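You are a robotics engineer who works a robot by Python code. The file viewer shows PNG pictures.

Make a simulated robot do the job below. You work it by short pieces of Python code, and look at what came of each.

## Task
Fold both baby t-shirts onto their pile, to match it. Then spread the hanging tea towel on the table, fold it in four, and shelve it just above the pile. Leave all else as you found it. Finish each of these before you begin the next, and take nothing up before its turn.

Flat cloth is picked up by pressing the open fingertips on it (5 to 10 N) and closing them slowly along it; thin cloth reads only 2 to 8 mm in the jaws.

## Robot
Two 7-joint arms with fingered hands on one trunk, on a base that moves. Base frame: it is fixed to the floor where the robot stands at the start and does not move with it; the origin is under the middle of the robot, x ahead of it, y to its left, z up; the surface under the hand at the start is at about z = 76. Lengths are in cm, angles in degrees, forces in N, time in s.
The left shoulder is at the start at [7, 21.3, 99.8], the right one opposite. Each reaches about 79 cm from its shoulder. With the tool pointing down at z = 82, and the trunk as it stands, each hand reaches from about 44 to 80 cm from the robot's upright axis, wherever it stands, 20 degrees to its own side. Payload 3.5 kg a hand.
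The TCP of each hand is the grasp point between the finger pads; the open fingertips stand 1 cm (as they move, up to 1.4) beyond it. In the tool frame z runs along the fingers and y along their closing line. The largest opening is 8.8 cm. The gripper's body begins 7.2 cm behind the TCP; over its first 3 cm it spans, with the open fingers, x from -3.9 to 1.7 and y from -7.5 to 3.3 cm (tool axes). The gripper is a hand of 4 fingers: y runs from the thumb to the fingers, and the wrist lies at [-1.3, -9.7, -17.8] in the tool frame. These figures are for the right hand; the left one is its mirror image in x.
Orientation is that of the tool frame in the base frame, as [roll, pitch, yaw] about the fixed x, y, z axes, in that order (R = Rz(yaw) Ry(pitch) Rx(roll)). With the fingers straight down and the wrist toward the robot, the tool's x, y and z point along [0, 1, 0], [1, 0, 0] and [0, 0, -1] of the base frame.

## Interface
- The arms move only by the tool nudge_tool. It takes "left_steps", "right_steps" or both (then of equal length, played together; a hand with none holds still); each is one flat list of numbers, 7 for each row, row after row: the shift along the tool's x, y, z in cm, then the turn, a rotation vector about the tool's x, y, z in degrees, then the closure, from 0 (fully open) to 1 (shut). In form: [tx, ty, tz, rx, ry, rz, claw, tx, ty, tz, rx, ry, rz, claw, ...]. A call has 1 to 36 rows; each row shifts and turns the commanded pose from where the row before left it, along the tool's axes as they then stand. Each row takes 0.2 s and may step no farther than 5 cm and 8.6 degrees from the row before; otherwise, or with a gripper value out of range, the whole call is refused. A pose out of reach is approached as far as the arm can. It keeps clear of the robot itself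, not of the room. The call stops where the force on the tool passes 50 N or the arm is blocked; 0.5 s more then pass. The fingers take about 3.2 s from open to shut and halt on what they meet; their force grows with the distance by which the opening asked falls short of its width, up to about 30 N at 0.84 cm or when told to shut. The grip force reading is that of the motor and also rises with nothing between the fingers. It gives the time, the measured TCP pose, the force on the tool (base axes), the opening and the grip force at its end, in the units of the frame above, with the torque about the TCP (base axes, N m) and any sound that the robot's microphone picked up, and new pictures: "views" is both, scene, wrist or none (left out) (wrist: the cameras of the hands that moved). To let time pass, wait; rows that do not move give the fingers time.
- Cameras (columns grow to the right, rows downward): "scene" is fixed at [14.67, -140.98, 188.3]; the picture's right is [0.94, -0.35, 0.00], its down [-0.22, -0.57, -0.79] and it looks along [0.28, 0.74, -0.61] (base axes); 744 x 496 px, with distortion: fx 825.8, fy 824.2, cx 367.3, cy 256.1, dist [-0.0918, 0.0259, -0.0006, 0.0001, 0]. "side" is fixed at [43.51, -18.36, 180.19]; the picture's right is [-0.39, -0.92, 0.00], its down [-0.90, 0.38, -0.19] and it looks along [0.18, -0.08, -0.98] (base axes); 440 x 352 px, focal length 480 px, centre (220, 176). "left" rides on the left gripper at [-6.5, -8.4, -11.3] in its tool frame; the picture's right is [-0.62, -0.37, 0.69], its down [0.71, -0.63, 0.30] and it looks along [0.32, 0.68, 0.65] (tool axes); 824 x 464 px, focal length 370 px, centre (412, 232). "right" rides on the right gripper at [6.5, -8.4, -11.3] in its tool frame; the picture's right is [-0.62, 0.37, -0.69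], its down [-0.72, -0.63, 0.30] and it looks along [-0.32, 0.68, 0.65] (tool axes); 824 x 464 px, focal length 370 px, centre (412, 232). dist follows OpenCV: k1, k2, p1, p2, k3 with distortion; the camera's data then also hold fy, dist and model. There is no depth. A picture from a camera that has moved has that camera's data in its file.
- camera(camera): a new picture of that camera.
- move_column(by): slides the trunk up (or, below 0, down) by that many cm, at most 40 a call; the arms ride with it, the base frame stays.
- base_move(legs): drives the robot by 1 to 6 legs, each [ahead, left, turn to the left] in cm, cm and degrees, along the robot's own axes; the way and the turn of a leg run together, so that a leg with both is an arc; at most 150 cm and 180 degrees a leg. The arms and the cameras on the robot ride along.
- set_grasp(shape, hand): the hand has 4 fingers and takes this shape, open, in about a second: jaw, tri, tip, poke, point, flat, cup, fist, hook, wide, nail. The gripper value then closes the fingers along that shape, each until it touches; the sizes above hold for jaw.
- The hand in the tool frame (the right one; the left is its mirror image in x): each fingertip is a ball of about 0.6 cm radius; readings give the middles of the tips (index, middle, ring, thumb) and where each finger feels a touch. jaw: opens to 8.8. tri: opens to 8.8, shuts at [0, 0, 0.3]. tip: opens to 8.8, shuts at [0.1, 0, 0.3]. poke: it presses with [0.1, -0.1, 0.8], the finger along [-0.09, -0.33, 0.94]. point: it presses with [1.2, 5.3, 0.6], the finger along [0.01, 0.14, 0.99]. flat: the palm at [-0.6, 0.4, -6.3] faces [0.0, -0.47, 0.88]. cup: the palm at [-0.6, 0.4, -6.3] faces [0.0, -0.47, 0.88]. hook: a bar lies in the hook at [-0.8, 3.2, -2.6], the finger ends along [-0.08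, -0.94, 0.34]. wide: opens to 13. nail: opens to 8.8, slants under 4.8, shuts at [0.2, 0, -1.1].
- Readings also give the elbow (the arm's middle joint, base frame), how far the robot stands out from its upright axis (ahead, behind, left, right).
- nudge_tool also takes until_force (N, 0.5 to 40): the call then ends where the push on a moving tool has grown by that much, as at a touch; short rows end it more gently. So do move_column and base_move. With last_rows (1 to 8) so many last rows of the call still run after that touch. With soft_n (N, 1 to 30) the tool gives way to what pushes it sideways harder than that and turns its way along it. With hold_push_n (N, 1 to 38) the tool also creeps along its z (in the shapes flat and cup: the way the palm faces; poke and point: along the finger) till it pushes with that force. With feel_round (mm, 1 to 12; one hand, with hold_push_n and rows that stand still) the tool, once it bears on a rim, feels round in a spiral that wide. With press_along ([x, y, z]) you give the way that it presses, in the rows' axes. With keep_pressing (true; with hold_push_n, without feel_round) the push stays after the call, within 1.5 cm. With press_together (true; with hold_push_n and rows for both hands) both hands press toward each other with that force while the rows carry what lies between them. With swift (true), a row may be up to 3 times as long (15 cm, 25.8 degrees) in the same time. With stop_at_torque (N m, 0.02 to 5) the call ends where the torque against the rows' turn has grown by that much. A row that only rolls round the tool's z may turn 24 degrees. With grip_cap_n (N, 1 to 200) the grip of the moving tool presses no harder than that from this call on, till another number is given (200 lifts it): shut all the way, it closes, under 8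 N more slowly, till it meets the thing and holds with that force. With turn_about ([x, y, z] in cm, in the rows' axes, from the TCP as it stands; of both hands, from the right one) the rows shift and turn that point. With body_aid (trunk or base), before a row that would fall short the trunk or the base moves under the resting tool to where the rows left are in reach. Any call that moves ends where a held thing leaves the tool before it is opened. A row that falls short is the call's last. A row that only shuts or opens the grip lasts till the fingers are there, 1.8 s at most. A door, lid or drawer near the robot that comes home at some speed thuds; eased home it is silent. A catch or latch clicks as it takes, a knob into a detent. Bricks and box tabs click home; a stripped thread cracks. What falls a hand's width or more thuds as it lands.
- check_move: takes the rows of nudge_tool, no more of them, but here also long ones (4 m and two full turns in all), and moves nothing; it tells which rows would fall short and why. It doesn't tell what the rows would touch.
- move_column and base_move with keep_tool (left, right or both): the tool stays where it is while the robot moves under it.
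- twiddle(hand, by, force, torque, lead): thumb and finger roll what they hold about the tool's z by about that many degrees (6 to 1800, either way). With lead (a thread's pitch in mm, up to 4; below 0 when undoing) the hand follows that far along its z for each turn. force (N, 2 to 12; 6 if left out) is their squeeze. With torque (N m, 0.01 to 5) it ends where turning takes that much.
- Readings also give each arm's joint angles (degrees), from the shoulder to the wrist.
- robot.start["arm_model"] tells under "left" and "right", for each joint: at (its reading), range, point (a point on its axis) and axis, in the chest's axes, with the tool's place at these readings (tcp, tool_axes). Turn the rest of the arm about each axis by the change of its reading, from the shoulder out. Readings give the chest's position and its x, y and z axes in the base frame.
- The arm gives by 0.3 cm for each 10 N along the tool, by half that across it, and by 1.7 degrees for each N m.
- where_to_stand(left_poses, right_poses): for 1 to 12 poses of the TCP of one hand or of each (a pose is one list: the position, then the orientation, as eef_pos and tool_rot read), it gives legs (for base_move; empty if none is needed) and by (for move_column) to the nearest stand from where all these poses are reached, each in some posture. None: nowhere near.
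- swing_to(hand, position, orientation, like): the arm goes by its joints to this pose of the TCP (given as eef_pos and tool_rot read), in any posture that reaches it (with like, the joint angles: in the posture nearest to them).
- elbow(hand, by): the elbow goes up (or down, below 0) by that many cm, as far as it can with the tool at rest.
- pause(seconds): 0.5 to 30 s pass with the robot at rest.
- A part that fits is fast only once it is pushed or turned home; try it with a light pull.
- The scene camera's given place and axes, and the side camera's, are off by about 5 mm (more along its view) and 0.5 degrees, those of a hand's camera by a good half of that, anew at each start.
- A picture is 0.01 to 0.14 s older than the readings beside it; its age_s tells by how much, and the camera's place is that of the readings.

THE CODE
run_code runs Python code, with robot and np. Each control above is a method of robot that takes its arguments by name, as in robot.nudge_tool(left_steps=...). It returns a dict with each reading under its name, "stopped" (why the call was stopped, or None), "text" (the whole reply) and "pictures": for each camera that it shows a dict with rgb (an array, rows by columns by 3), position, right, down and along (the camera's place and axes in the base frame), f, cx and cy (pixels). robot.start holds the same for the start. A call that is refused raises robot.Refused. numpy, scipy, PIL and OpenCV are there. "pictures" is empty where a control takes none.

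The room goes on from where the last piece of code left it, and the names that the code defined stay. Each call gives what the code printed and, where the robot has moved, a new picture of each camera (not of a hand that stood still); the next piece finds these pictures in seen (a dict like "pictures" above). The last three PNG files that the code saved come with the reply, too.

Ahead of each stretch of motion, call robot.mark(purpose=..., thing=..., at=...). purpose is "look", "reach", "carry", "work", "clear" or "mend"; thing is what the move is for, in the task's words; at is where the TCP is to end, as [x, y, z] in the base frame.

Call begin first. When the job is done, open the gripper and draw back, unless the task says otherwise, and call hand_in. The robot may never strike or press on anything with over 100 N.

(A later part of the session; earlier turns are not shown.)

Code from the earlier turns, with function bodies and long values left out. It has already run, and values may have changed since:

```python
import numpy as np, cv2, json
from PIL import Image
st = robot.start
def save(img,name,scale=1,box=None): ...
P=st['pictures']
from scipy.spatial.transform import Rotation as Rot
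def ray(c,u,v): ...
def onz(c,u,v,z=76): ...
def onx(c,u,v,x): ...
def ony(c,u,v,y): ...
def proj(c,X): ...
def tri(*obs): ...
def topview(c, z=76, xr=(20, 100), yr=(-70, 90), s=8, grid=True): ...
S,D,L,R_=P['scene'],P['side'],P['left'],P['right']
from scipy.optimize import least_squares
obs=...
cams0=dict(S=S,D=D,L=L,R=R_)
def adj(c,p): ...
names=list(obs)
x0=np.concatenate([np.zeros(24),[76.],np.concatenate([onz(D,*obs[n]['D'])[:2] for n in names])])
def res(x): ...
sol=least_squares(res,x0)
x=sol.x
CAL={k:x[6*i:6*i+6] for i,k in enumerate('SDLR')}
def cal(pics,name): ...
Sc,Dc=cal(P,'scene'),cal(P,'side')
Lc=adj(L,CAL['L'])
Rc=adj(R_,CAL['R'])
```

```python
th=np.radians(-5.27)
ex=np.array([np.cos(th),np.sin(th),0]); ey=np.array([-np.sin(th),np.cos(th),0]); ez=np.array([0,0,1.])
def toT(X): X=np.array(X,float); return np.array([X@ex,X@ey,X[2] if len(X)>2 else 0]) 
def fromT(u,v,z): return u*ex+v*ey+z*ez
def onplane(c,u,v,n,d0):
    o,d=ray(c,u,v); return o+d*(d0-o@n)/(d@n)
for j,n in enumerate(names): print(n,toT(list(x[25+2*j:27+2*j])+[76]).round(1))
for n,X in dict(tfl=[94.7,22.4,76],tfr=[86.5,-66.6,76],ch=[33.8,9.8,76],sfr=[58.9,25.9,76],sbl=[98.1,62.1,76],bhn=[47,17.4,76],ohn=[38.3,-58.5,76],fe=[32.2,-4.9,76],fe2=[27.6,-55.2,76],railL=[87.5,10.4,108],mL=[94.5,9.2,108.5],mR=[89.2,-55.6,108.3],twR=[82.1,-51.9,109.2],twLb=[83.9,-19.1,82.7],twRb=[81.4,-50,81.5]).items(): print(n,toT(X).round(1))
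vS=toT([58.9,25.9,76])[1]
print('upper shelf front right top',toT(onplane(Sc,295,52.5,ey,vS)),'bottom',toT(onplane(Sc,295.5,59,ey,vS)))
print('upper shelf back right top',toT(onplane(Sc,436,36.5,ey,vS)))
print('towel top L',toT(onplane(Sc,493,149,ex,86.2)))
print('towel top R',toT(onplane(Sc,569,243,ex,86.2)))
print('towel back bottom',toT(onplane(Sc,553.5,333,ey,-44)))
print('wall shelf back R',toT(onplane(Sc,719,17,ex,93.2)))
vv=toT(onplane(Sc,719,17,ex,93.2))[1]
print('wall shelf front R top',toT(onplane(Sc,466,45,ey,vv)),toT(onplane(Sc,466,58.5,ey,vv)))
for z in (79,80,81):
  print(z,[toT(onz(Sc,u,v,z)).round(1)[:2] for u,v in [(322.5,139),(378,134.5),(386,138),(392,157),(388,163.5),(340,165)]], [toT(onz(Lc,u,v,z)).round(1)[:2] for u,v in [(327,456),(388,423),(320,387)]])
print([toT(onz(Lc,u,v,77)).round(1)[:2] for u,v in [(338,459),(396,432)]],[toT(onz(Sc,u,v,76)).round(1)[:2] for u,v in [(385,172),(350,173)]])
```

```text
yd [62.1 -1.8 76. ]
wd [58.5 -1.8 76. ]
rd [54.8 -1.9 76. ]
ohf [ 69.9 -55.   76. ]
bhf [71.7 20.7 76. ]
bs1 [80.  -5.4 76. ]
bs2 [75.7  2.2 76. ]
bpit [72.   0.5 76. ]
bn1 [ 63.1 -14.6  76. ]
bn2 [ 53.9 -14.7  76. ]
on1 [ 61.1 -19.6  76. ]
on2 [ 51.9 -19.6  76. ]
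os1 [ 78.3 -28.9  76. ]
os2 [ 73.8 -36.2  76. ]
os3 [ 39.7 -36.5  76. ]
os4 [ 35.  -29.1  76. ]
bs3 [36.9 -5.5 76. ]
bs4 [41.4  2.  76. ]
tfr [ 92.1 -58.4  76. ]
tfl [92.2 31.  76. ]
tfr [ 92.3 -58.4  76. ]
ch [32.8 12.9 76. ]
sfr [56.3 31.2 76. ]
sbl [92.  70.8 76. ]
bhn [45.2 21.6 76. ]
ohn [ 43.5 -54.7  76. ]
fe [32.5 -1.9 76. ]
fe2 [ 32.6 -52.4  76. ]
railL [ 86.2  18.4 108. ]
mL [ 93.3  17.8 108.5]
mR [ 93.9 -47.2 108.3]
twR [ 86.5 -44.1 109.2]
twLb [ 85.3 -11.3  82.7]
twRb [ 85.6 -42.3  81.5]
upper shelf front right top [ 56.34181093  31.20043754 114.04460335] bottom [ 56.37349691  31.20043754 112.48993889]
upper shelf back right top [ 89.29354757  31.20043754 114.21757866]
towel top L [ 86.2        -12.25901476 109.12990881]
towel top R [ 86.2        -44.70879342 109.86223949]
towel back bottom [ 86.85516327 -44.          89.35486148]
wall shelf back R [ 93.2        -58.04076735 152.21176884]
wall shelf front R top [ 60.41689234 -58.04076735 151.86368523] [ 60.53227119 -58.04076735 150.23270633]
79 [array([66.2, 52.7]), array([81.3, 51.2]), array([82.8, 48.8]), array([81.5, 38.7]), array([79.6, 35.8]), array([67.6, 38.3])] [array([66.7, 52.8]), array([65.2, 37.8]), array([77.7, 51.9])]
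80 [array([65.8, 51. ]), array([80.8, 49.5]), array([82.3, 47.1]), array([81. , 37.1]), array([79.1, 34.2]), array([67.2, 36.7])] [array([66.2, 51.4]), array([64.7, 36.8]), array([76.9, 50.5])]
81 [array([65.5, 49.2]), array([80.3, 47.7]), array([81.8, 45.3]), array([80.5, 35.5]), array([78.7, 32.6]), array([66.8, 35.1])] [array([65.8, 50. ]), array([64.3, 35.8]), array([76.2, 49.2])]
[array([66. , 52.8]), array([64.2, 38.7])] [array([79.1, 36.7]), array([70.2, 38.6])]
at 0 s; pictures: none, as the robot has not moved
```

```python
AM=st['arm_model']; RT=Rot.from_euler('z',th).as_matrix()
R0=np.array([[0,1,0],[1,0,0],[0,0,-1.]]).T
def ori(yaw=0,tilt=0,side=0):
    # in table frame. yaw: about up; tilt>0: fingers point forward (toward tool +y); side: about the closing direction
    return Rot.from_euler('z',yaw,degrees=True).as_matrix()@Rot.from_euler('x',side,degrees=True).as_matrix()@Rot.from_euler('y',-tilt,degrees=True).as_matrix()@R0
def fk(h,q,pts=False):
    m=AM[h]; Rm=np.eye(3); t=np.zeros(3); out=[]
    for i in range(7):
        p=np.array(m['point'][i]); a=np.array(m['axis'][i]); a=a/np.linalg.norm(a)
        out.append(Rm@p+t)
        Ri=Rot.from_rotvec(a*np.radians(q[i]-m['at'][i])).as_matrix()
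        t=Rm@(p-Ri@p)+t; Rm=Rm@Ri
    P_=Rm@np.array(m['tcp'])+t; R=Rm@np.array(m['tool_axes']).T
    return (P_,R,np.array(out)) if pts else (P_,R)
def fkj(h,q):
    m=AM[h]; Rm=np.eye(3); t=np.zeros(3); ps=[];ax=[]
    for i in range(7):
        p=np.array(m['point'][i]); a=np.array(m['axis'][i]); a=a/np.linalg.norm(a)
        ps.append(Rm@p+t); ax.append(Rm@a)
        Ri=cv2.Rodrigues(a*np.radians(q[i]-m['at'][i]))[0]
        t=Rm@(p-Ri@p)+t; Rm=Rm@Ri
    P_=Rm@np.array(m['tcp'])+t; R=Rm@np.array(m['tool_axes']).T
    ps=np.array(ps);ax=np.array(ax)
    return P_,R,ps,np.vstack([np.cross(ax,P_-ps).T,ax.T*15])
def ik(h,p,R,q0,it=60,margin=3):
    rg=np.array(AM[h]['range']); q=np.array(q0,float); mid=rg.mean(1); half=(rg[:,1]-rg[:,0])/2
    for k in range(it):
        P_,Rq,ps,J=fkj(h,q)
        e=np.concatenate([p-P_,15*Rot.from_matrix(R@Rq.T).as_rotvec()])
        if np.linalg.norm(e)<0.03 and k>3: break
        n=np.linalg.norm(e); e2=e*min(1,6/n) if n>0 else e
        act=np.ones(7)
        for _ in range(3):
            Ja=J*act; Ji=Ja.T@np.linalg.inv(Ja@Ja.T+0.5*np.eye(6))
            z=-((q-mid)/half)**5*0.1*act*(k<it-15)
            dq=np.degrees(Ji@e2+(np.eye(7)-Ji@Ja)@z)
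            bad=((q+dq>rg[:,1]-margin)|(q+dq<rg[:,0]+margin))&(act>0)
            if not bad.any(): break
            act[bad]=0
        q=np.clip(q+dq,rg[:,0]+margin,rg[:,1]-margin)
    P_,Rq,ps,J=fkj(h,q)
    return q,np.linalg.norm(p-P_),np.degrees(Rot.from_matrix(R@Rq.T).magnitude()),ps
last=st
def poseT(h,r=None):
    r=r or last
    return RT.T@np.array(r[h+'_eef_pos']), RT.T@Rot.from_euler('xyz',r[h+'_tool_rot'],degrees=True).as_matrix()
def baseT(r=None):
    r=r or last; b=r['robot x, y, heading']; p=toT([b[0],b[1],0]); return np.array([p[0],p[1],b[2]-np.degrees(th),r['chest position'][2]])
def reach(h,poses,base,q0=None,show=True):
    q=np.array(q0 if q0 is not None else last[h+'_joint angles']); Rb=Rot.from_euler('z',base[2],degrees=True).as_matrix(); o=np.array([base[0],base[1],base[3]]); worst=0
    for p,R in poses:
        q,ep,er,ps=ik(h,Rb.T@(np.array(p)-o),Rb.T@R,q); worst=max(worst,ep+er/5)
        if show: print(h[0],np.round(p,1),'err %.1f %.1f'%(ep,er),q.round(0),'elbow',(Rb@ps[3]+o).round(0),'wrist',(Rb@ps[5]+o).round(0))
    return worst,q
print(baseT(),poseT('left'),poseT('right'))
for bu in (-4,0):
  for cz in (100,112):
    print('--',bu,cz)
    b=[bu,-42,0,cz]
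    reach('left',[([74,-31,77],ori(-25)),([64,-31,88],ori(0,10)),([54,-31,79],ori(20,30)),([39,-31,77],ori(20)),([49,-31,88],ori(0,-10)),([59,-31,80],ori(-20,-30))],b)
    reach('right',[([67,-52,77],ori(10)),([61,-52,79],ori(0,30)),([45,-52,77],ori(0)),([52,-52,79],ori(0,-30))],b)
```

```text
[1.96240899e-02 2.22744012e-01 5.17000000e+00 9.97700000e+01] (array([ 56.02368609,   4.71566503, 108.15      ]), array([[-8.48950970e-02,  9.96389884e-01,  1.48170047e-04],
       [ 9.96388366e-01,  8.48952263e-02, -1.73902753e-03],
       [-1.74532837e-03, -1.22623266e-16, -9.99998477e-01]])) (array([ 46.03887451, -34.01515007, 118.84      ]), array([[-1.00535365e-01,  9.94919847e-01, -5.20943574e-03],
       [ 9.94933485e-01,  1.00533987e-01, -5.26399535e-04],
       [ 4.33680869e-19, -5.23596383e-03, -9.99986292e-01]]))
-- -4 100
l [ 74 -31  77] err 9.8 12.9 [ 97.  -1.  -0.  25. -30. -45.   0.] elbow [ 32. -21. 101.] wrist [ 60. -25.  94.]
l [ 64 -31  88] err 0.0 0.0 [134. -15.  -3.  77.  -2. -10.  16.] elbow [ 25. -28. 118.] wrist [ 51. -30. 104.]
l [ 54 -31  79] err 0.0 0.0 [122. -14.  31. 103.  66.  31.  48.] elbow [ 28. -29. 113.] wrist [ 37. -36.  90.]
l [ 39 -31  77] err 0.0 0.0 [133.   2.  45. 129.  59.  14.  45.] elbow [ 26. -22. 119.] wrist [ 29. -33.  95.]
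l [ 49 -31  88] err 0.0 0.0 [139.  15.  45.  99.  48. -15.  -9.] elbow [ 23. -15. 120.] wrist [ 43. -30. 107.]
l [ 59 -31  80] err 0.0 0.0 [102. -10.  14.  23.  32. -69. -38.] elbow [ 32. -27. 103.] wrist [ 60. -30. 100.]
r [ 67 -52  77] err 0.0 0.0 [108. -15. -20.  48. -21. -20.  21.] elbow [ 31. -56. 106.] wrist [ 58. -55.  95.]
r [ 61 -52  79] err 0.0 0.0 [119.   4.  29.  96.  27.  42.  -2.] elbow [ 30. -64. 112.] wrist [ 44. -53.  90.]
r [ 45 -52  77] err 0.0 0.0 [131.  12.  39. 119.  42.  18.   7.] elbow [ 26. -67. 117.] wrist [ 35. -53.  95.]
r [ 52 -52  79] err 0.0 0.0 [120.   2.  34.  68.  43. -40. -18.] elbow [ 30. -62. 113.] wrist [ 52. -53.  99.]
-- -4 112
l [ 74 -31  77] err 13.2 18.5 [ 80.  -4.   4.  15. -12. -49. -17.] elbow [ 31. -23. 104.] wrist [ 59. -26.  95.]
l [ 64 -31  88] err 0.0 0.0 [119. -14.   0.  75.   5.   3.  13.] elbow [ 29. -28. 123.] wrist [ 51. -30. 104.]
l [ 54 -31  79] err 0.0 0.0 [100. -18.  24.  88.  68.  40.  50.] elbow [ 31. -31. 114.] wrist [ 37. -36.  90.]
l [ 39 -31  77] err 0.0 0.0 [110.  -4.  37. 118.  60.  30.  48.] elbow [ 31. -24. 120.] wrist [ 29. -33.  95.]
l [ 49 -31  88] err 0.0 0.0 [125.  13.  39. 101.  40.   1.  -6.] elbow [ 28. -16. 127.] wrist [ 43. -30. 107.]
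l [ 59 -31  80] err 0.0 0.1 [ 86. -10.   5.  16.   9. -64. -19.] elbow [ 32. -26. 107.] wrist [ 60. -30. 100.]
r [ 67 -52  77] err 0.0 0.0 [ 88. -12. -17.  31. -13. -19.  16.] elbow [ 32. -58. 108.] wrist [ 58. -55.  95.]
r [ 61 -52  79] err 0.0 0.0 [ 88.  20.  49.  83.   7.  55. -46.] elbow [ 31. -71. 109.] wrist [ 44. -53.  90.]
r [ 45 -52  77] err 0.0 0.0 [ 82.  30.  76. 107.  63.  47. -20.] elbow [ 29. -75. 108.] wrist [ 35. -53.  95.]
r [ 52 -52  79] err 0.0 0.1 [ 89.   7.  73.  47.  72.  -6. -48.] elbow [ 32. -64. 111.] wrist [ 52. -53.  99.]
-- 0 100
l [ 74 -31  77] err 0.2 0.5 [ 89.  -4.  15.   9.   0. -46. -26.] elbow [ 36. -23.  97.] wrist [ 65. -26.  95.]
l [ 64 -31  88] err 6.4 24.2 [102.  -6.  10.   9.   7. -68.  -6.] elbow [ 36. -24. 103.] wrist [ 65. -26. 107.]
l [ 54 -31  79] err 14.2 54.9 [ 91.  -6.   4.   9.   7. -68.   9.] elbow [ 36. -24.  98.] wrist [ 66. -26.  97.]
l [ 39 -31  77] err 25.2 39.8 [ 79.  -8.   9.   9.   7. -68.   7.] elbow [ 35. -25.  92.] wrist [ 63. -28.  85.]
l [ 49 -31  88] err 14.5 25.0 [100.  -8.  11.   9.  13. -86. -10.] elbow [ 36. -25. 102.] wrist [ 65. -28. 106.]
l [ 59 -31  80] err 0.0 0.1 [ 97. -15.  31.   7.  77. -60. -80.] elbow [ 35. -30. 101.] wrist [ 60. -30. 100.]
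r [ 67 -52  77] err 0.0 0.0 [117. -18. -16.  68. -19. -11.  17.] elbow [ 33. -55. 111.] wrist [ 58. -55.  95.]
r [ 61 -52  79] err 0.0 0.0 [128. -12.  15. 106.  26.  43.  22.] elbow [ 31. -56. 115.] wrist [ 44. -53.  90.]
r [ 45 -52  77] err 0.0 0.0 [142.  -4.  26. 128.  25.  20.  20.] elbow [ 27. -60. 122.] wrist [ 35. -53.  95.]
r [ 52 -52  79] err 0.0 0.0 [130.  -1.  22.  86.  23. -37.  -1.] elbow [ 31. -62. 117.] wrist [ 52. -53.  99.]
-- 0 112
l [ 74 -31  77] err 6.7 10.5 [ 84.  -0.  32.  24.  16. -36. -47.] elbow [ 36. -22. 107.] wrist [ 63. -25.  95.]
l [ 64 -31  88] err 0.0 0.0 [106.  20.  57.  85.  44.  25. -27.] elbow [ 35. -13. 119.] wrist [ 51. -30. 104.]
l [ 54 -31  79] err 0.0 0.0 [ 60.  25.  94. 100.  57.  96. -27.] elbow [ 31. -11.  98.] wrist [ 37. -36.  90.]
l [ 39 -31  77] err 0.0 0.0 [ 14.  27. 135. 127.  21. 104. -93.] elbow [15. -9. 86.] wrist [ 29. -33.  95.]
l [ 49 -31  88] err 1.5 17.7 [  34.   18.  135.  118.   -3.  111. -132.] elbow [ 25. -13.  89.] wrist [ 38. -35. 105.]
l [ 59 -31  80] err 2.5 36.0 [  44.    7.  135.   75.   14.   91. -132.] elbow [ 29. -19.  92.] wrist [ 51. -38.  96.]
r [ 67 -52  77] err 0.0 0.0 [ 99. -16. -15.  57. -12.  -4.  15.] elbow [ 35. -56. 114.] wrist [ 58. -55.  95.]
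r [ 61 -52  79] err 0.0 0.0 [105.  -7.  17.  93.  28.  54.  13.] elbow [ 36. -59. 117.] wrist [ 44. -53.  90.]
r [ 45 -52  77] err 0.0 0.0 [114.   0.  28. 118.  35.  37.  16.] elbow [ 35. -62. 122.] wrist [ 35. -53.  95.]
r [ 52 -52  79] err 0.0 0.0 [111.   1.  27.  79.  29. -24.  -6.] elbow [ 35. -62. 120.] wrist [ 52. -53.  99.]
at 0 s; pictures: none, as the robot has not moved
```

```python
def ik(h,p,R,q0,margin=2):
    rg=np.array(AM[h]['range'],float); q0=np.clip(np.array(q0,float),rg[:,0]+margin+.1,rg[:,1]-margin-.1); mid=rg.mean(1); half=(rg[:,1]-rg[:,0])/2
    def f(q):
        P_,Rq,ps,J=fkj(h,q)
        return np.concatenate([P_-p,15*cv2.Rodrigues(Rq@R.T)[0].ravel(),0.002*(q-q0),0.15*((q-mid)/half)**4])
    def jac(q):
        P_,Rq,ps,J=fkj(h,q)
        return np.vstack([J*np.pi/180,0.002*np.eye(7),np.diag(0.6*((q-mid)/half)**3/half)])
    q=least_squares(f,q0,jac,bounds=(rg[:,0]+margin,rg[:,1]-margin),max_nfev=60).x
    P_,Rq,ps,J=fkj(h,q)
    return q,np.linalg.norm(p-P_),np.degrees(Rot.from_matrix(R@Rq.T).magnitude()),ps
def upd(r):
    global last
    last=r; return r
def rep(r=None,hands=('left','right')):
    r=r or last
    print('t',r['time_s'],'stopped',r['stopped'],'base',baseT(r).round(1))
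    for h in hands:
        p,R=poseT(h,r)
        print(' ',h,p.round(2),'z',R[:,2].round(2),'y',R[:,1].round(2),'F',r[h+'_ft_force'],'open',r[h+'_opening'],'grip',r[h+'_grasp_force'],'q',np.round(r[h+'_joint angles']).astype(int).tolist())
robot.mark(purpose='reach',thing='orange baby t-shirt',at=fromT(58,-41,108).round(1).tolist())
r=upd(robot.base_move(legs=[[0.3,-41,-5.2]]))
print(r['text']); rep()
```

```text
time_s: 3.2
left_eef_pos: [54.62, -45.81, 108.12]
left_tool_rot: [-180.0, 0.0, 85.0]
left_ft_force: [-0.2, 0.0, -0.2]
left_torque: [0.0, -0.02, 0.01]
left_opening: 8.76
left_grasp_force: 0.0
left_shape: jaw
left_fingertips: [[-0.49, 4.87, 0.24], [0.93, 4.93, 0.29], [2.35, 5.03, 0.07], [0.02, -5.0, 0.08]]
left_joint angles: [149.7, -9.0, 47.6, 59.6, 58.7, -41.8, -18.3]
left_elbow: [22.99, -28.08, 123.7]
right_eef_pos: [38.12, -82.19, 118.77]
right_tool_rot: [-179.7, -0.1, 85.9]
right_ft_force: [0.3, 0.1, 0.1]
right_torque: [-0.01, 0.04, -0.03]
right_opening: 8.77
right_grasp_force: 0.0
right_shape: jaw
right_fingertips: [[0.54, 4.94, 0.17], [-0.93, 5.0, 0.28], [-2.2, 4.93, 0.0], [-0.05, -5.0, 0.12]]
right_joint angles: [170.1, 4.3, -55.1, 65.0, -77.9, -54.3, 28.5]
right_elbow: [10.19, -67.59, 128.31]
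trunk travel left (down, up): [-56.1, 27.9]
robot x, y, heading: [-1.49, -40.89, -4.2]
stands out: [63.0, 26.0, 27.0, 48.0]
chest position: [-1.11, -40.89, 99.77]
chest axes: [[0.9967, -0.0809, -0.0026], [0.0809, 0.9967, 0.0019], [0.0025, -0.0021, 1.0]]
t 3.2 stopped None base [  2.3 -40.9   1.1  99.8]
  left [ 58.6  -40.6  108.12] z [-0. -0. -1.] y [ 1.  0. -0.] F [-0.2, 0.0, -0.2] open 8.76 grip 0.0 q [150, -9, 48, 60, 59, -42, -18]
  right [ 45.51 -78.34 118.77] z [-0.01  0.   -1.  ] y [ 1.    0.02 -0.01] F [0.3, 0.1, 0.1] open 8.77 grip 0.0 q [170, 4, -55, 65, -78, -54, 28]
at 3 s; pictures: scene, right, left, side
```

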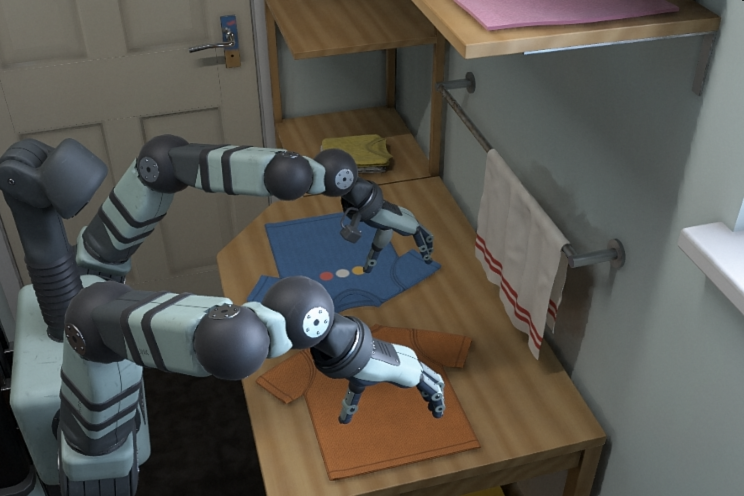

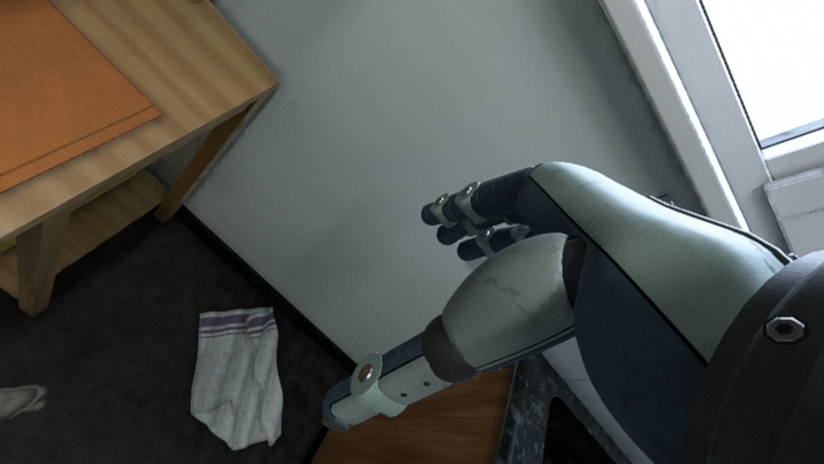

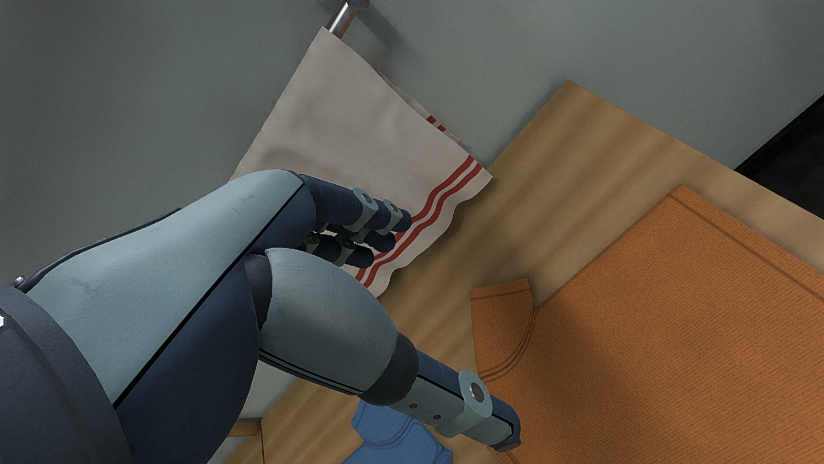

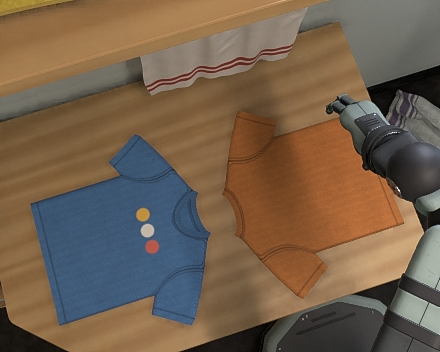

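```python
def camT(pics,name):
    c=dict(cal(pics,name))
    for k in('position','right','down','along'): c[k]=RT.T@np.array(c[k])
    return c
cR=camT(seen,'right'); cL=camT(seen,'left'); cD=camT(seen,'side'); cS=camT(seen,'scene')
print('front leg foot',onz(cR,32,316,0),onz(cR,18,307,0),'back leg',onz(cR,163,224,0),'sock',onz(cR,45,390,0),onz(cR,0,418,0),'table corner',onz(cR,279,85,76.3),'hem',onz(cR,164,115,76.4))
print('L: hem',onz(cL,681,183,76.4),'cuff',onz(cL,470,289,76.4),onz(cL,528,277,76.4),'pit',onz(cL,534,308,76.4),'table',onz(cL,569,79,76.3),'towel corner',onx(cL,493,178,85.5))
print('blue',[onz(cD,*p,76.4).round(1) for p in [(31,203),(60,324.5)]],'orange',[onz(cD,*p,76.4).round(1) for p in [(403.5,223.5),(315,252),(274,138)]])
b=baseT()
reach('left',[([73.5,-31.3,77],ori(-25)),([64,-31,88],ori(0,10)),([54,-31,79],ori(20,30)),([39.5,-31.3,77],ori(20)),([49,-31,88],ori(0,-10)),([59,-31,80],ori(-20,-30))],b)
reach('right',[([67,-52,77],ori(10)),([61,-52,79],ori(0,30)),([45,-52,77],ori(0)),([52,-52,79],ori(0,-30))],b)
from scipy.spatial.transform import Slerp
from scipy.interpolate import PchipInterpolator, CubicSpline
OPEN=8.76
def claw(op): return float(np.clip(1-op/OPEN,0,1))
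grip={'left':0.,'right':0.}
def rows_from(p,R,seq):
    out=[]
    for (p1,R1,c) in seq:
        d=R.T@(np.array(p1,float)-p); rv=np.degrees(Rot.from_matrix(R.T@R1).as_rotvec())
        out+=[float(a) for a in list(d)+list(rv)+[c]]; p=np.array(p1,float); R=R1
    return out
def path(h,wps,n,ease=True,start=None):
    # wps: list of (pos,R,claw[,t]); smooth curve from the present pose through them, n rows
    p0,Rs=start if start is not None else poseT(h)
    Ps=[p0]+[np.array(w[0],float) for w in wps]; Rs=[Rs]+[w[1] for w in wps]; Cs=[grip[h]]+[w[2] for w in wps]
    if len(wps[0])>3: ts=np.array([0]+[w[3] for w in wps],float)
    else:
        ts=np.cumsum([0]+[max(np.linalg.norm(Ps[i+1]-Ps[i]),np.degrees(Rot.from_matrix(Rs[i].T@Rs[i+1]).magnitude())*5/8.6,1e-3) for i in range(len(wps))])
    ts=ts/ts[-1]
    s=np.arange(1,n+1)/n
    if ease: s=0.5*s+0.5*(3*s**2-2*s**3)
    s=np.clip(s,0,1)
    pp=PchipInterpolator(ts,np.array(Ps))(s); rr=Slerp(ts,Rot.from_matrix(Rs))(s).as_matrix(); cc=np.interp(s,ts,Cs)
    return [(pp[i],rr[i],float(cc[i])) for i in range(n)]
def mk(seqs):
    a={}
    for h,s in seqs.items():
        a[h+'_steps']=rows_from(*poseT(h),s)
    return a
def maxstep(a):
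    return {k:(round(np.linalg.norm(np.reshape(v,(-1,7))[:,:3],axis=1).max(),2),round(np.linalg.norm(np.reshape(v,(-1,7))[:,3:6],axis=1).max(),2)) for k,v in a.items()}
def check(seqs):
    a=mk(seqs); print(maxstep(a)); print(robot.check_move(**a)['text'])
def run(seqs,quiet=False,**kw):
    r=upd(robot.nudge_tool(**mk(seqs),**kw))
    for h,s in seqs.items(): grip[h]=s[-1][2]
    if not quiet: rep(r,list(seqs))
    return r
def mark(purpose,thing,pT): robot.mark(purpose=purpose,thing=thing,at=fromT(*pT).round(1).tolist())
sL=path('left',[([73.5,-31.3,82],ori(-25),claw(3.6))],16); sR=path('right',[([67.5,-52,82],ori(5),claw(3.2))],16)
check(dict(left=sL,right=sR))
```

```text
front leg foot [ 51.03897965 -57.97878535   0.        ] [ 50.90533883 -54.49989526   0.        ] back leg [ 88.78380819 -58.24336863   0.        ] sock [ 40.96062129 -73.07839014   0.        ] [ 32.99889133 -71.38290415   0.        ] table corner [ 91.6352686  -58.39996624  76.3       ] hem [ 69.95141262 -54.67146154  76.4       ]
L: hem [ 69.63776789 -55.56917617  76.4       ] cuff [ 78.48561733 -29.06212861  76.4       ] [ 73.66687945 -36.74186051  76.4       ] pit [ 70.07345679 -34.88122805  76.4       ] table [ 91.80333525 -59.28389485  76.3       ] towel corner [ 85.5        -42.73619821  81.00588214]
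blue [array([71.9, 20.7, 76.4]), array([45.2, 20.7, 76.4])] orange [array([ 43.3, -55.1,  76.4]), array([ 43.3, -34.8,  76.4]), array([ 69.9, -34.5,  76.4])]
l [ 73.5 -31.3  77. ] err 0.0 0.0 [101.   1.  36.  38.  20. -28. -46.] elbow [ 38. -20. 103.] wrist [ 65. -26.  95.]
l [ 64 -31  88] err 0.0 0.0 [131.  12.  46.  91.  44.   7. -12.] elbow [ 32. -15. 117.] wrist [ 51. -30. 104.]
l [ 54 -31  79] err 0.0 0.0 [125. -20.  38. 115.  78.  29.  64.] elbow [ 32. -30. 113.] wrist [ 37. -36.  90.]
l [ 39.5 -31.3  77. ] err 0.0 0.0 [135.  -5.  53. 138.  65.  12.  61.] elbow [ 31. -24. 119.] wrist [ 30. -33.  95.]
l [ 49 -31  88] err 0.0 0.0 [142.  18.  52. 113.  53. -11.  -0.] elbow [ 28. -12. 121.] wrist [ 43. -30. 107.]
l [ 59 -31  80] err 0.0 0.0 [119.  -3.  31.  62.  38. -47. -36.] elbow [ 36. -22. 112.] wrist [ 60. -30. 100.]
r [ 67 -52  77] err 0.0 0.0 [123. -16. -12.  79. -17.  -6.  12.] elbow [ 35. -54. 113.] wrist [ 58. -55.  95.]
r [ 61 -52  79] err 0.0 0.0 [129.  -6.  18. 113.  30.  48.  21.] elbow [ 34. -57. 116.] wrist [ 44. -53.  90.]
r [ 45 -52  77] err 0.0 0.0 [139.   7.  33. 135.  38.  24.  20.] elbow [ 30. -64. 121.] wrist [ 35. -53.  95.]
r [ 52 -52  79] err 0.0 0.0 [131.   9.  32.  93.  36. -31.  -7.] elbow [ 33. -64. 117.] wrist [ 52. -53.  99.]
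{'left_steps': (np.float64(2.45), np.float64(1.97)), 'right_steps': (np.float64(3.92), np.float64(0.3))}
every row is in reach
left fingertips at the last pose, as now bent (base frame): [[74.2, -40.7, 81.9], [75.0, -39.5, 81.8], [75.7, -38.3, 82.1], [65.9, -35.2, 82.0]]
right fingertips at the last pose, as now bent (base frame): [[67.2, -57.4, 81.9], [67.3, -58.8, 81.8], [67.3, -60.2, 82.1], [57.3, -57.9, 82.0]]
at 3 s; pictures: scene, side
```

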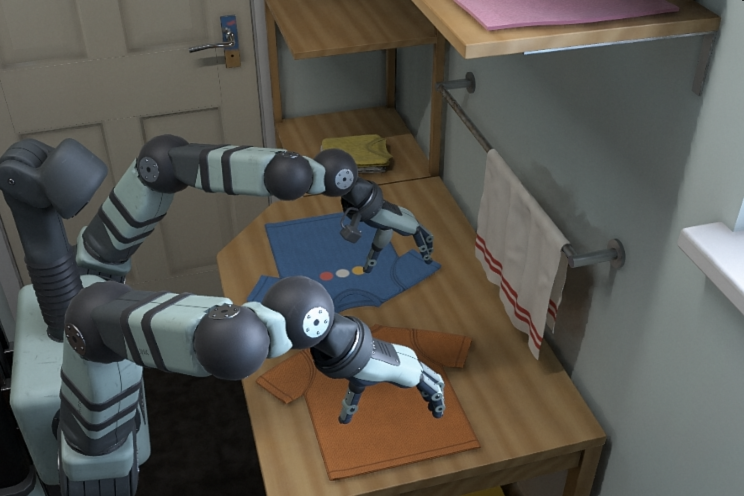

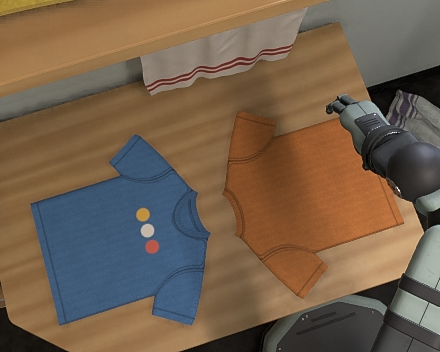

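```python
mark('reach','orange baby t-shirt',[73.4,-31.6,77])
sL=path('left',[([73.4,-31.6,80.5],ori(-28),claw(3.8))],16); sR=path('right',[([62,-58,92],ori(5),claw(4.5)),([67.2,-52,80.5],ori(5),claw(3.3))],16)
r=run(dict(left=sL,right=sR),views='both')
print(r['left_fingertips'],r['right_fingertips'])
def tips(h,r=None):
    r=r or last; p,R=poseT(h,r); return p+np.array(r[h+'_fingertips'])@R.T
def tv(name,pics,ur,vr,z=76.4,s=20,marks=(),fn=None):
    im=topview(camT(pics,name),z,ur,vr,s)
    for m in marks: cv2.circle(im,(int((vr[1]-m[1])*s),int((ur[1]-m[0])*s)),int(0.6*s),(0,255,0),1)
    if fn: Image.fromarray(im).save(fn)
    return im
tv('left',r['pictures'],(55,85),(-60,-15),marks=list(tips('left'))+list(tips('right')),fn='a.png')
tv('right',r['pictures'],(55,85),(-60,-15),marks=list(tips('left'))+list(tips('right')),fn='b.png')
```

```text
t 7.6 stopped None base [  2.3 -40.9   1.1  99.7]
  left [ 73.32 -31.44  80.58] z [-0.  0. -1.] y [ 0.88 -0.47 -0.  ] F [-0.5, 0.3, 0.1] open 3.68 grip 0.1 q [109, 4, 36, 46, 20, -29, -46]
  right [ 67.07 -51.9   80.61] z [-0. -0. -1.] y [ 1.    0.08 -0.  ] F [0.1, 0.0, 0.1] open 3.38 grip 0.0 q [130, -12, -2, 82, -5, -11, 10]
[[-0.44, 2.48, 0.41], [0.85, 2.45, 0.3], [2.35, 2.59, 0.02], [0.03, -2.63, 0.35]] [[0.56, 2.26, 0.29], [-0.94, 2.18, 0.33], [-2.37, 2.4, -0.04], [0.04, -2.35, 0.23]]
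at 8 s; pictures: scene, right, left, side, a.png, b.png
```

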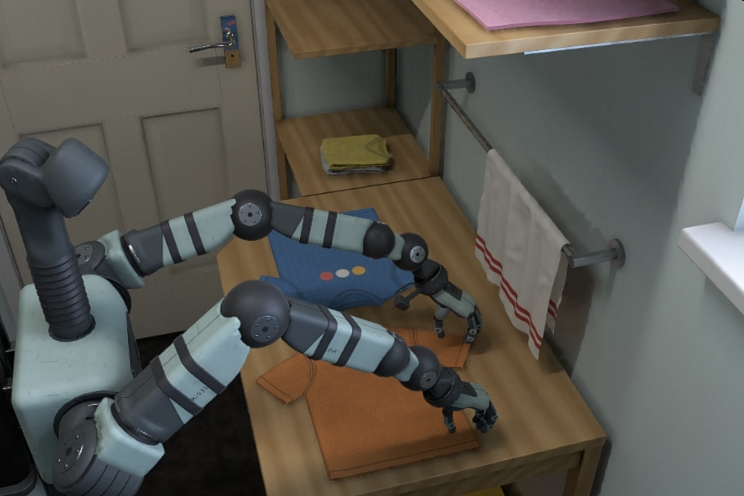

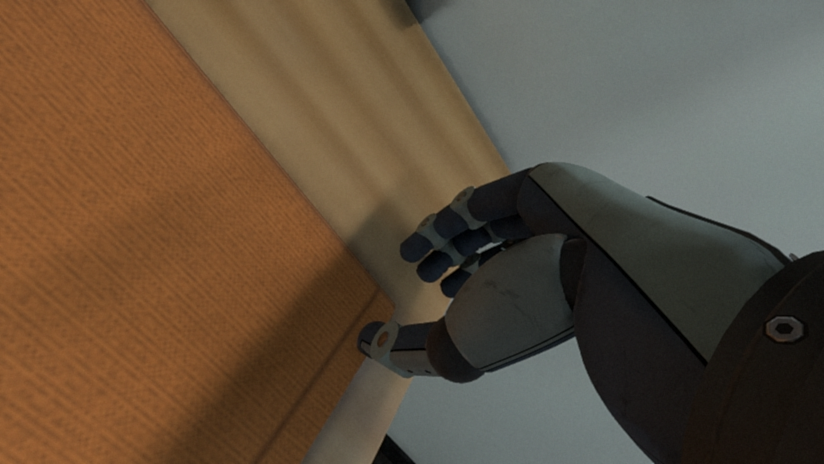

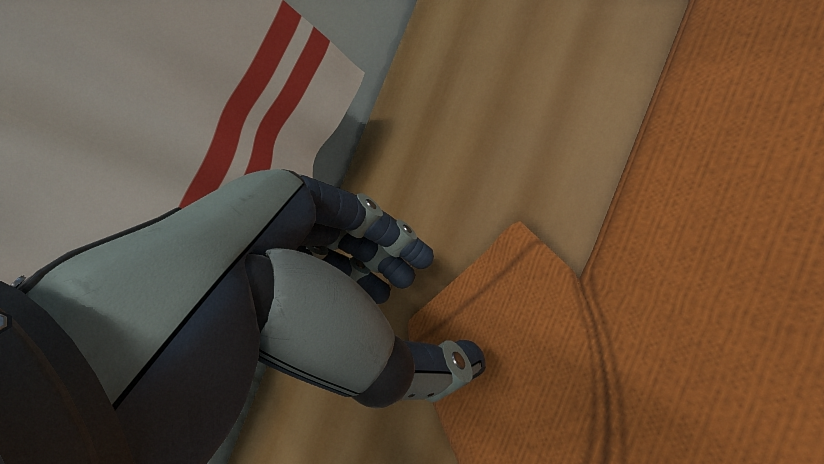

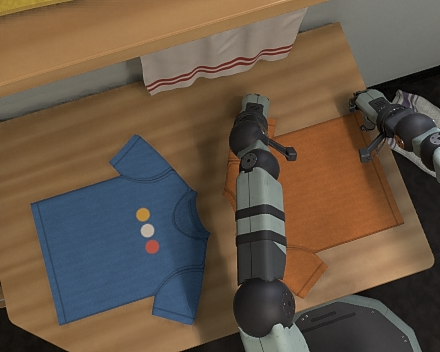

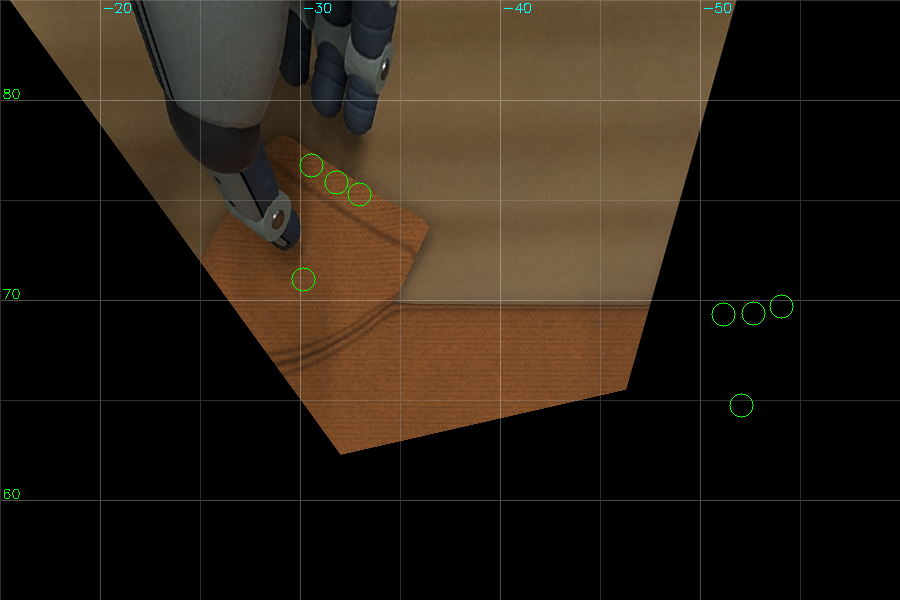

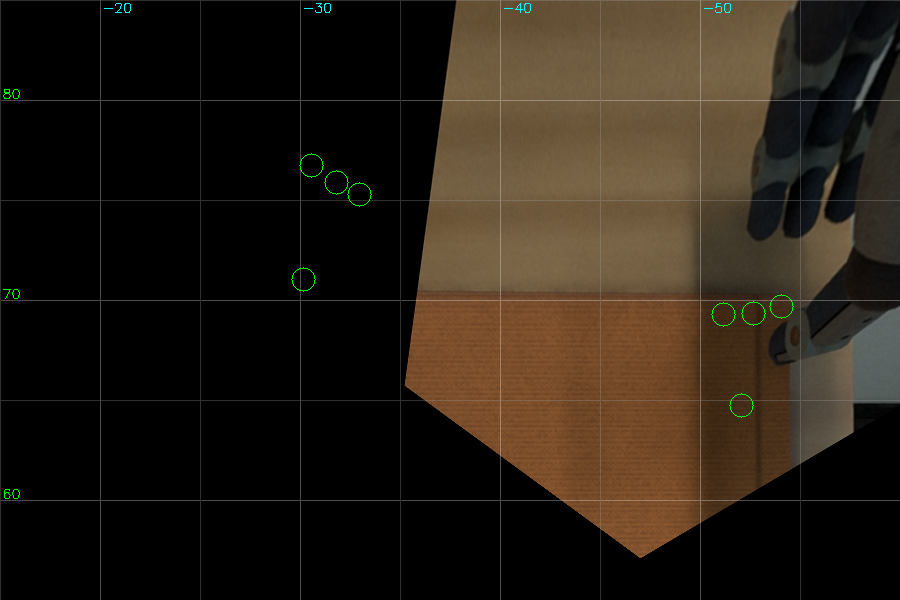

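```python
def still(h,n,c=None):
    p,R=poseT(h); return [(p,R,grip[h] if c is None else c)]*n
def line(h,p1,R1,n,c=None,start=None):
    return path(h,[(p1,R1,grip[h] if c is None else c)],n,ease=False,start=start)
r=run(dict(left=line('left',[73.4,-31.5,76.9],ori(-28),7),right=line('right',[67.5,-51.9,76.9],ori(5),7)),until_force=3)
def pinch(shifts,F=7,pre=4,n=10,post=2,**kw):
    # shifts: hand -> travel along tool y during the closing
    a={}
    for h,s in shifts.items():
        c0=grip[h]; rows=[]
        for i in range(pre): rows+=[0,0,0,0,0,0,c0]
        for i in range(n): rows+=[0,s/n,0,0,0,0,c0+(1-c0)*(i+1)/n]
        for i in range(post): rows+=[0,0,0,0,0,0,1]
        a[h+'_steps']=rows
    r=upd(robot.nudge_tool(**a,hold_push_n=F,**kw))
    for h in shifts: grip[h]=1.
    rep(r,list(shifts)); return r
r=pinch(dict(left=-1.7,right=-1.5),views='wrist')
print(r['text'])
```

```text
t 9.8 stopped stopped in row 7 (right hand): the force on the tool changed by as much as was asked; the commanded pose now lies on the row's line, as far along as the tool got base [  2.3 -40.9   1.1  99.7]
  left [ 73.38 -31.45  77.41] z [-0.  0. -1.] y [ 0.88 -0.47 -0.  ] F [0.0, 0.6, 0.9] open 3.88 grip 0.0 q [105, 4, 36, 44, 18, -27, -46]
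  right [ 67.51 -51.91  77.35] z [-0. -0. -1.] y [ 1.    0.09 -0.  ] F [0.0, -0.1, 0.9] open 3.38 grip 0.1 q [125, -12, -2, 80, -4, -8, 9]
t 13.4 stopped None base [  2.3 -40.9   1.1  99.7]
  left [ 71.94 -30.81  77.3 ] z [ 0.01 -0.01 -1.  ] y [ 0.88 -0.47  0.01] F [1.0, -1.5, 7.8] open 0.6 grip 30.1 q [108, 7, 36, 54, 17, -22, -46]
  right [ 66.14 -52.    77.15] z [ 0.01  0.   -1.  ] y [1.   0.09 0.01] F [1.4, 0.4, 7.4] open 0.61 grip 30.2 q [127, -12, -2, 85, -4, -4, 9]
time_s: 13.4
left_eef_pos: [68.81, -37.29, 77.3]
left_tool_rot: [179.4, 0.1, 56.7]
left_ft_force: [1.0, -1.5, 7.8]
left_mean force: [1.42, -0.67, 7.54]
left_torque: [-0.1, -0.05, -0.01]
left_opening: 0.6
left_grasp_force: 30.1
left_shape: jaw
left_fingertips: [[-0.35, 0.91, 0.38], [0.98, 0.84, 0.15], [2.28, 0.42, 0.07], [-0.06, -0.31, -0.18]]
left_joint angles: [108.0, 7.3, 36.1, 53.5, 17.4, -21.9, -45.9]
left_elbow: [36.2, -20.3, 106.61]
right_eef_pos: [61.08, -57.85, 77.15]
right_tool_rot: [179.3, -0.1, 89.8]
right_ft_force: [1.4, 0.4, 7.4]
right_mean force: [1.79, 0.04, 7.43]
right_torque: [0.05, -0.12, 0.02]
right_opening: 0.61
right_grasp_force: 30.2
right_shape: jaw
right_fingertips: [[0.23, 1.25, 0.31], [-1.08, 0.71, 0.23], [-2.3, 0.34, 0.0], [0.2, -0.01, -0.07]]
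right_touch: [[0.59, 1.35, 1.06], -, -, -]
right_joint angles: [127.1, -12.3, -1.5, 84.8, -4.2, -3.9, 9.1]
right_elbow: [29.11, -58.31, 114.81]
left joints allow a turn about the tool's z of: [30.0, -60.0]
right joints allow a turn about the tool's z of: [30.0, -80.0]
trunk travel left (down, up): [-56.0, 28.0]
robot x, y, heading: [-1.49, -40.89, -4.2]
stands out: [74.0, 26.0, 31.0, 28.0]
chest position: [-1.12, -40.7, 99.69]
chest axes: [[0.9967, -0.0808, -0.0023], [0.0808, 0.9967, -0.0001], [0.0023, -0.0001, 1.0]]
at 13 s; pictures: scene, right, left, side
```

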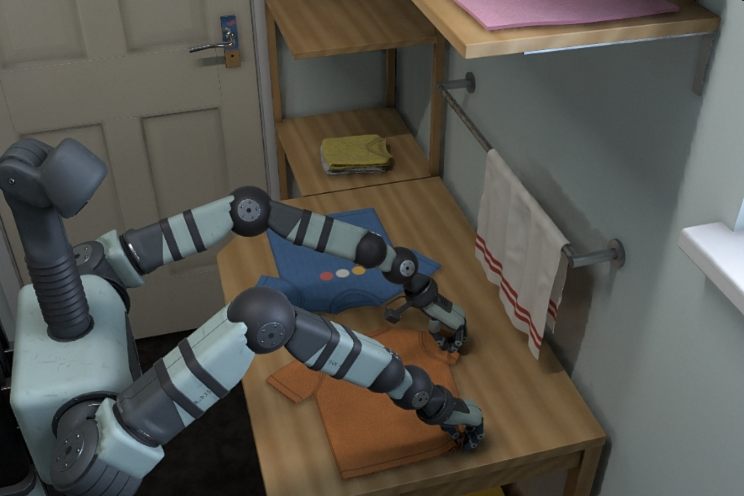

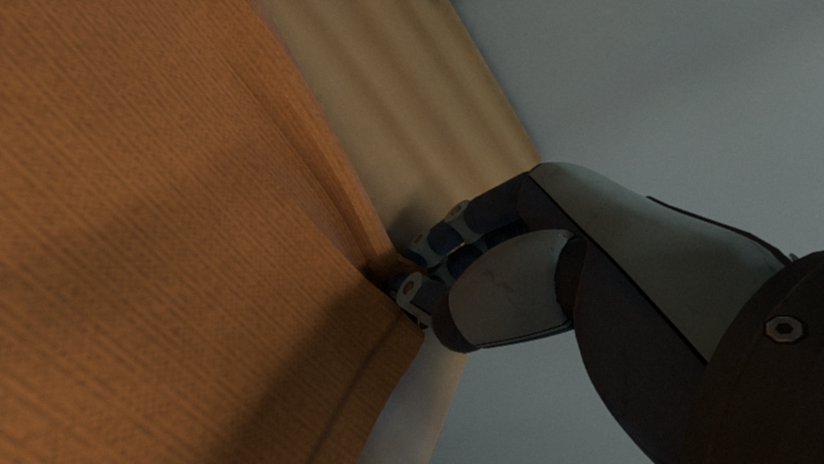

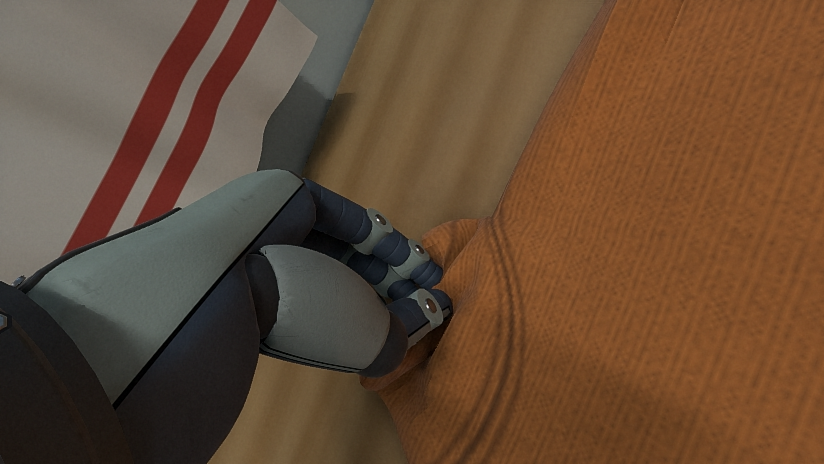

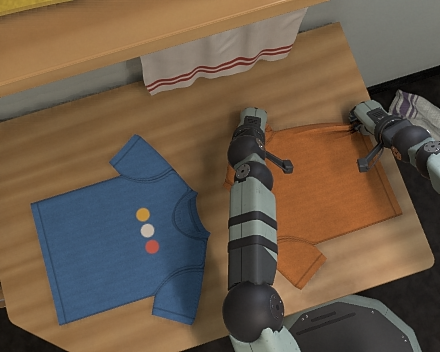

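```python
tv('side',seen,(30,85),(-62,-12),s=18,marks=list(tips('left'))+list(tips('right')),fn='a.png')
tv('scene',seen,(30,85),(-62,-12),s=18,marks=list(tips('left'))+list(tips('right')),fn='b.png')
A=Image.fromarray(seen['left']['rgb']).crop((330,170,560,440)).resize((690,810),Image.LANCZOS); B=Image.fromarray(seen['right']['rgb']).crop((280,130,510,400)).resize((690,810),Image.LANCZOS)
Image.fromarray(np.hstack([np.array(A),np.array(B)])).point(lambda v:255*(v/255)**0.7).save('c.png')
```

```text
at 13 s; pictures: a.png, b.png, c.png
```

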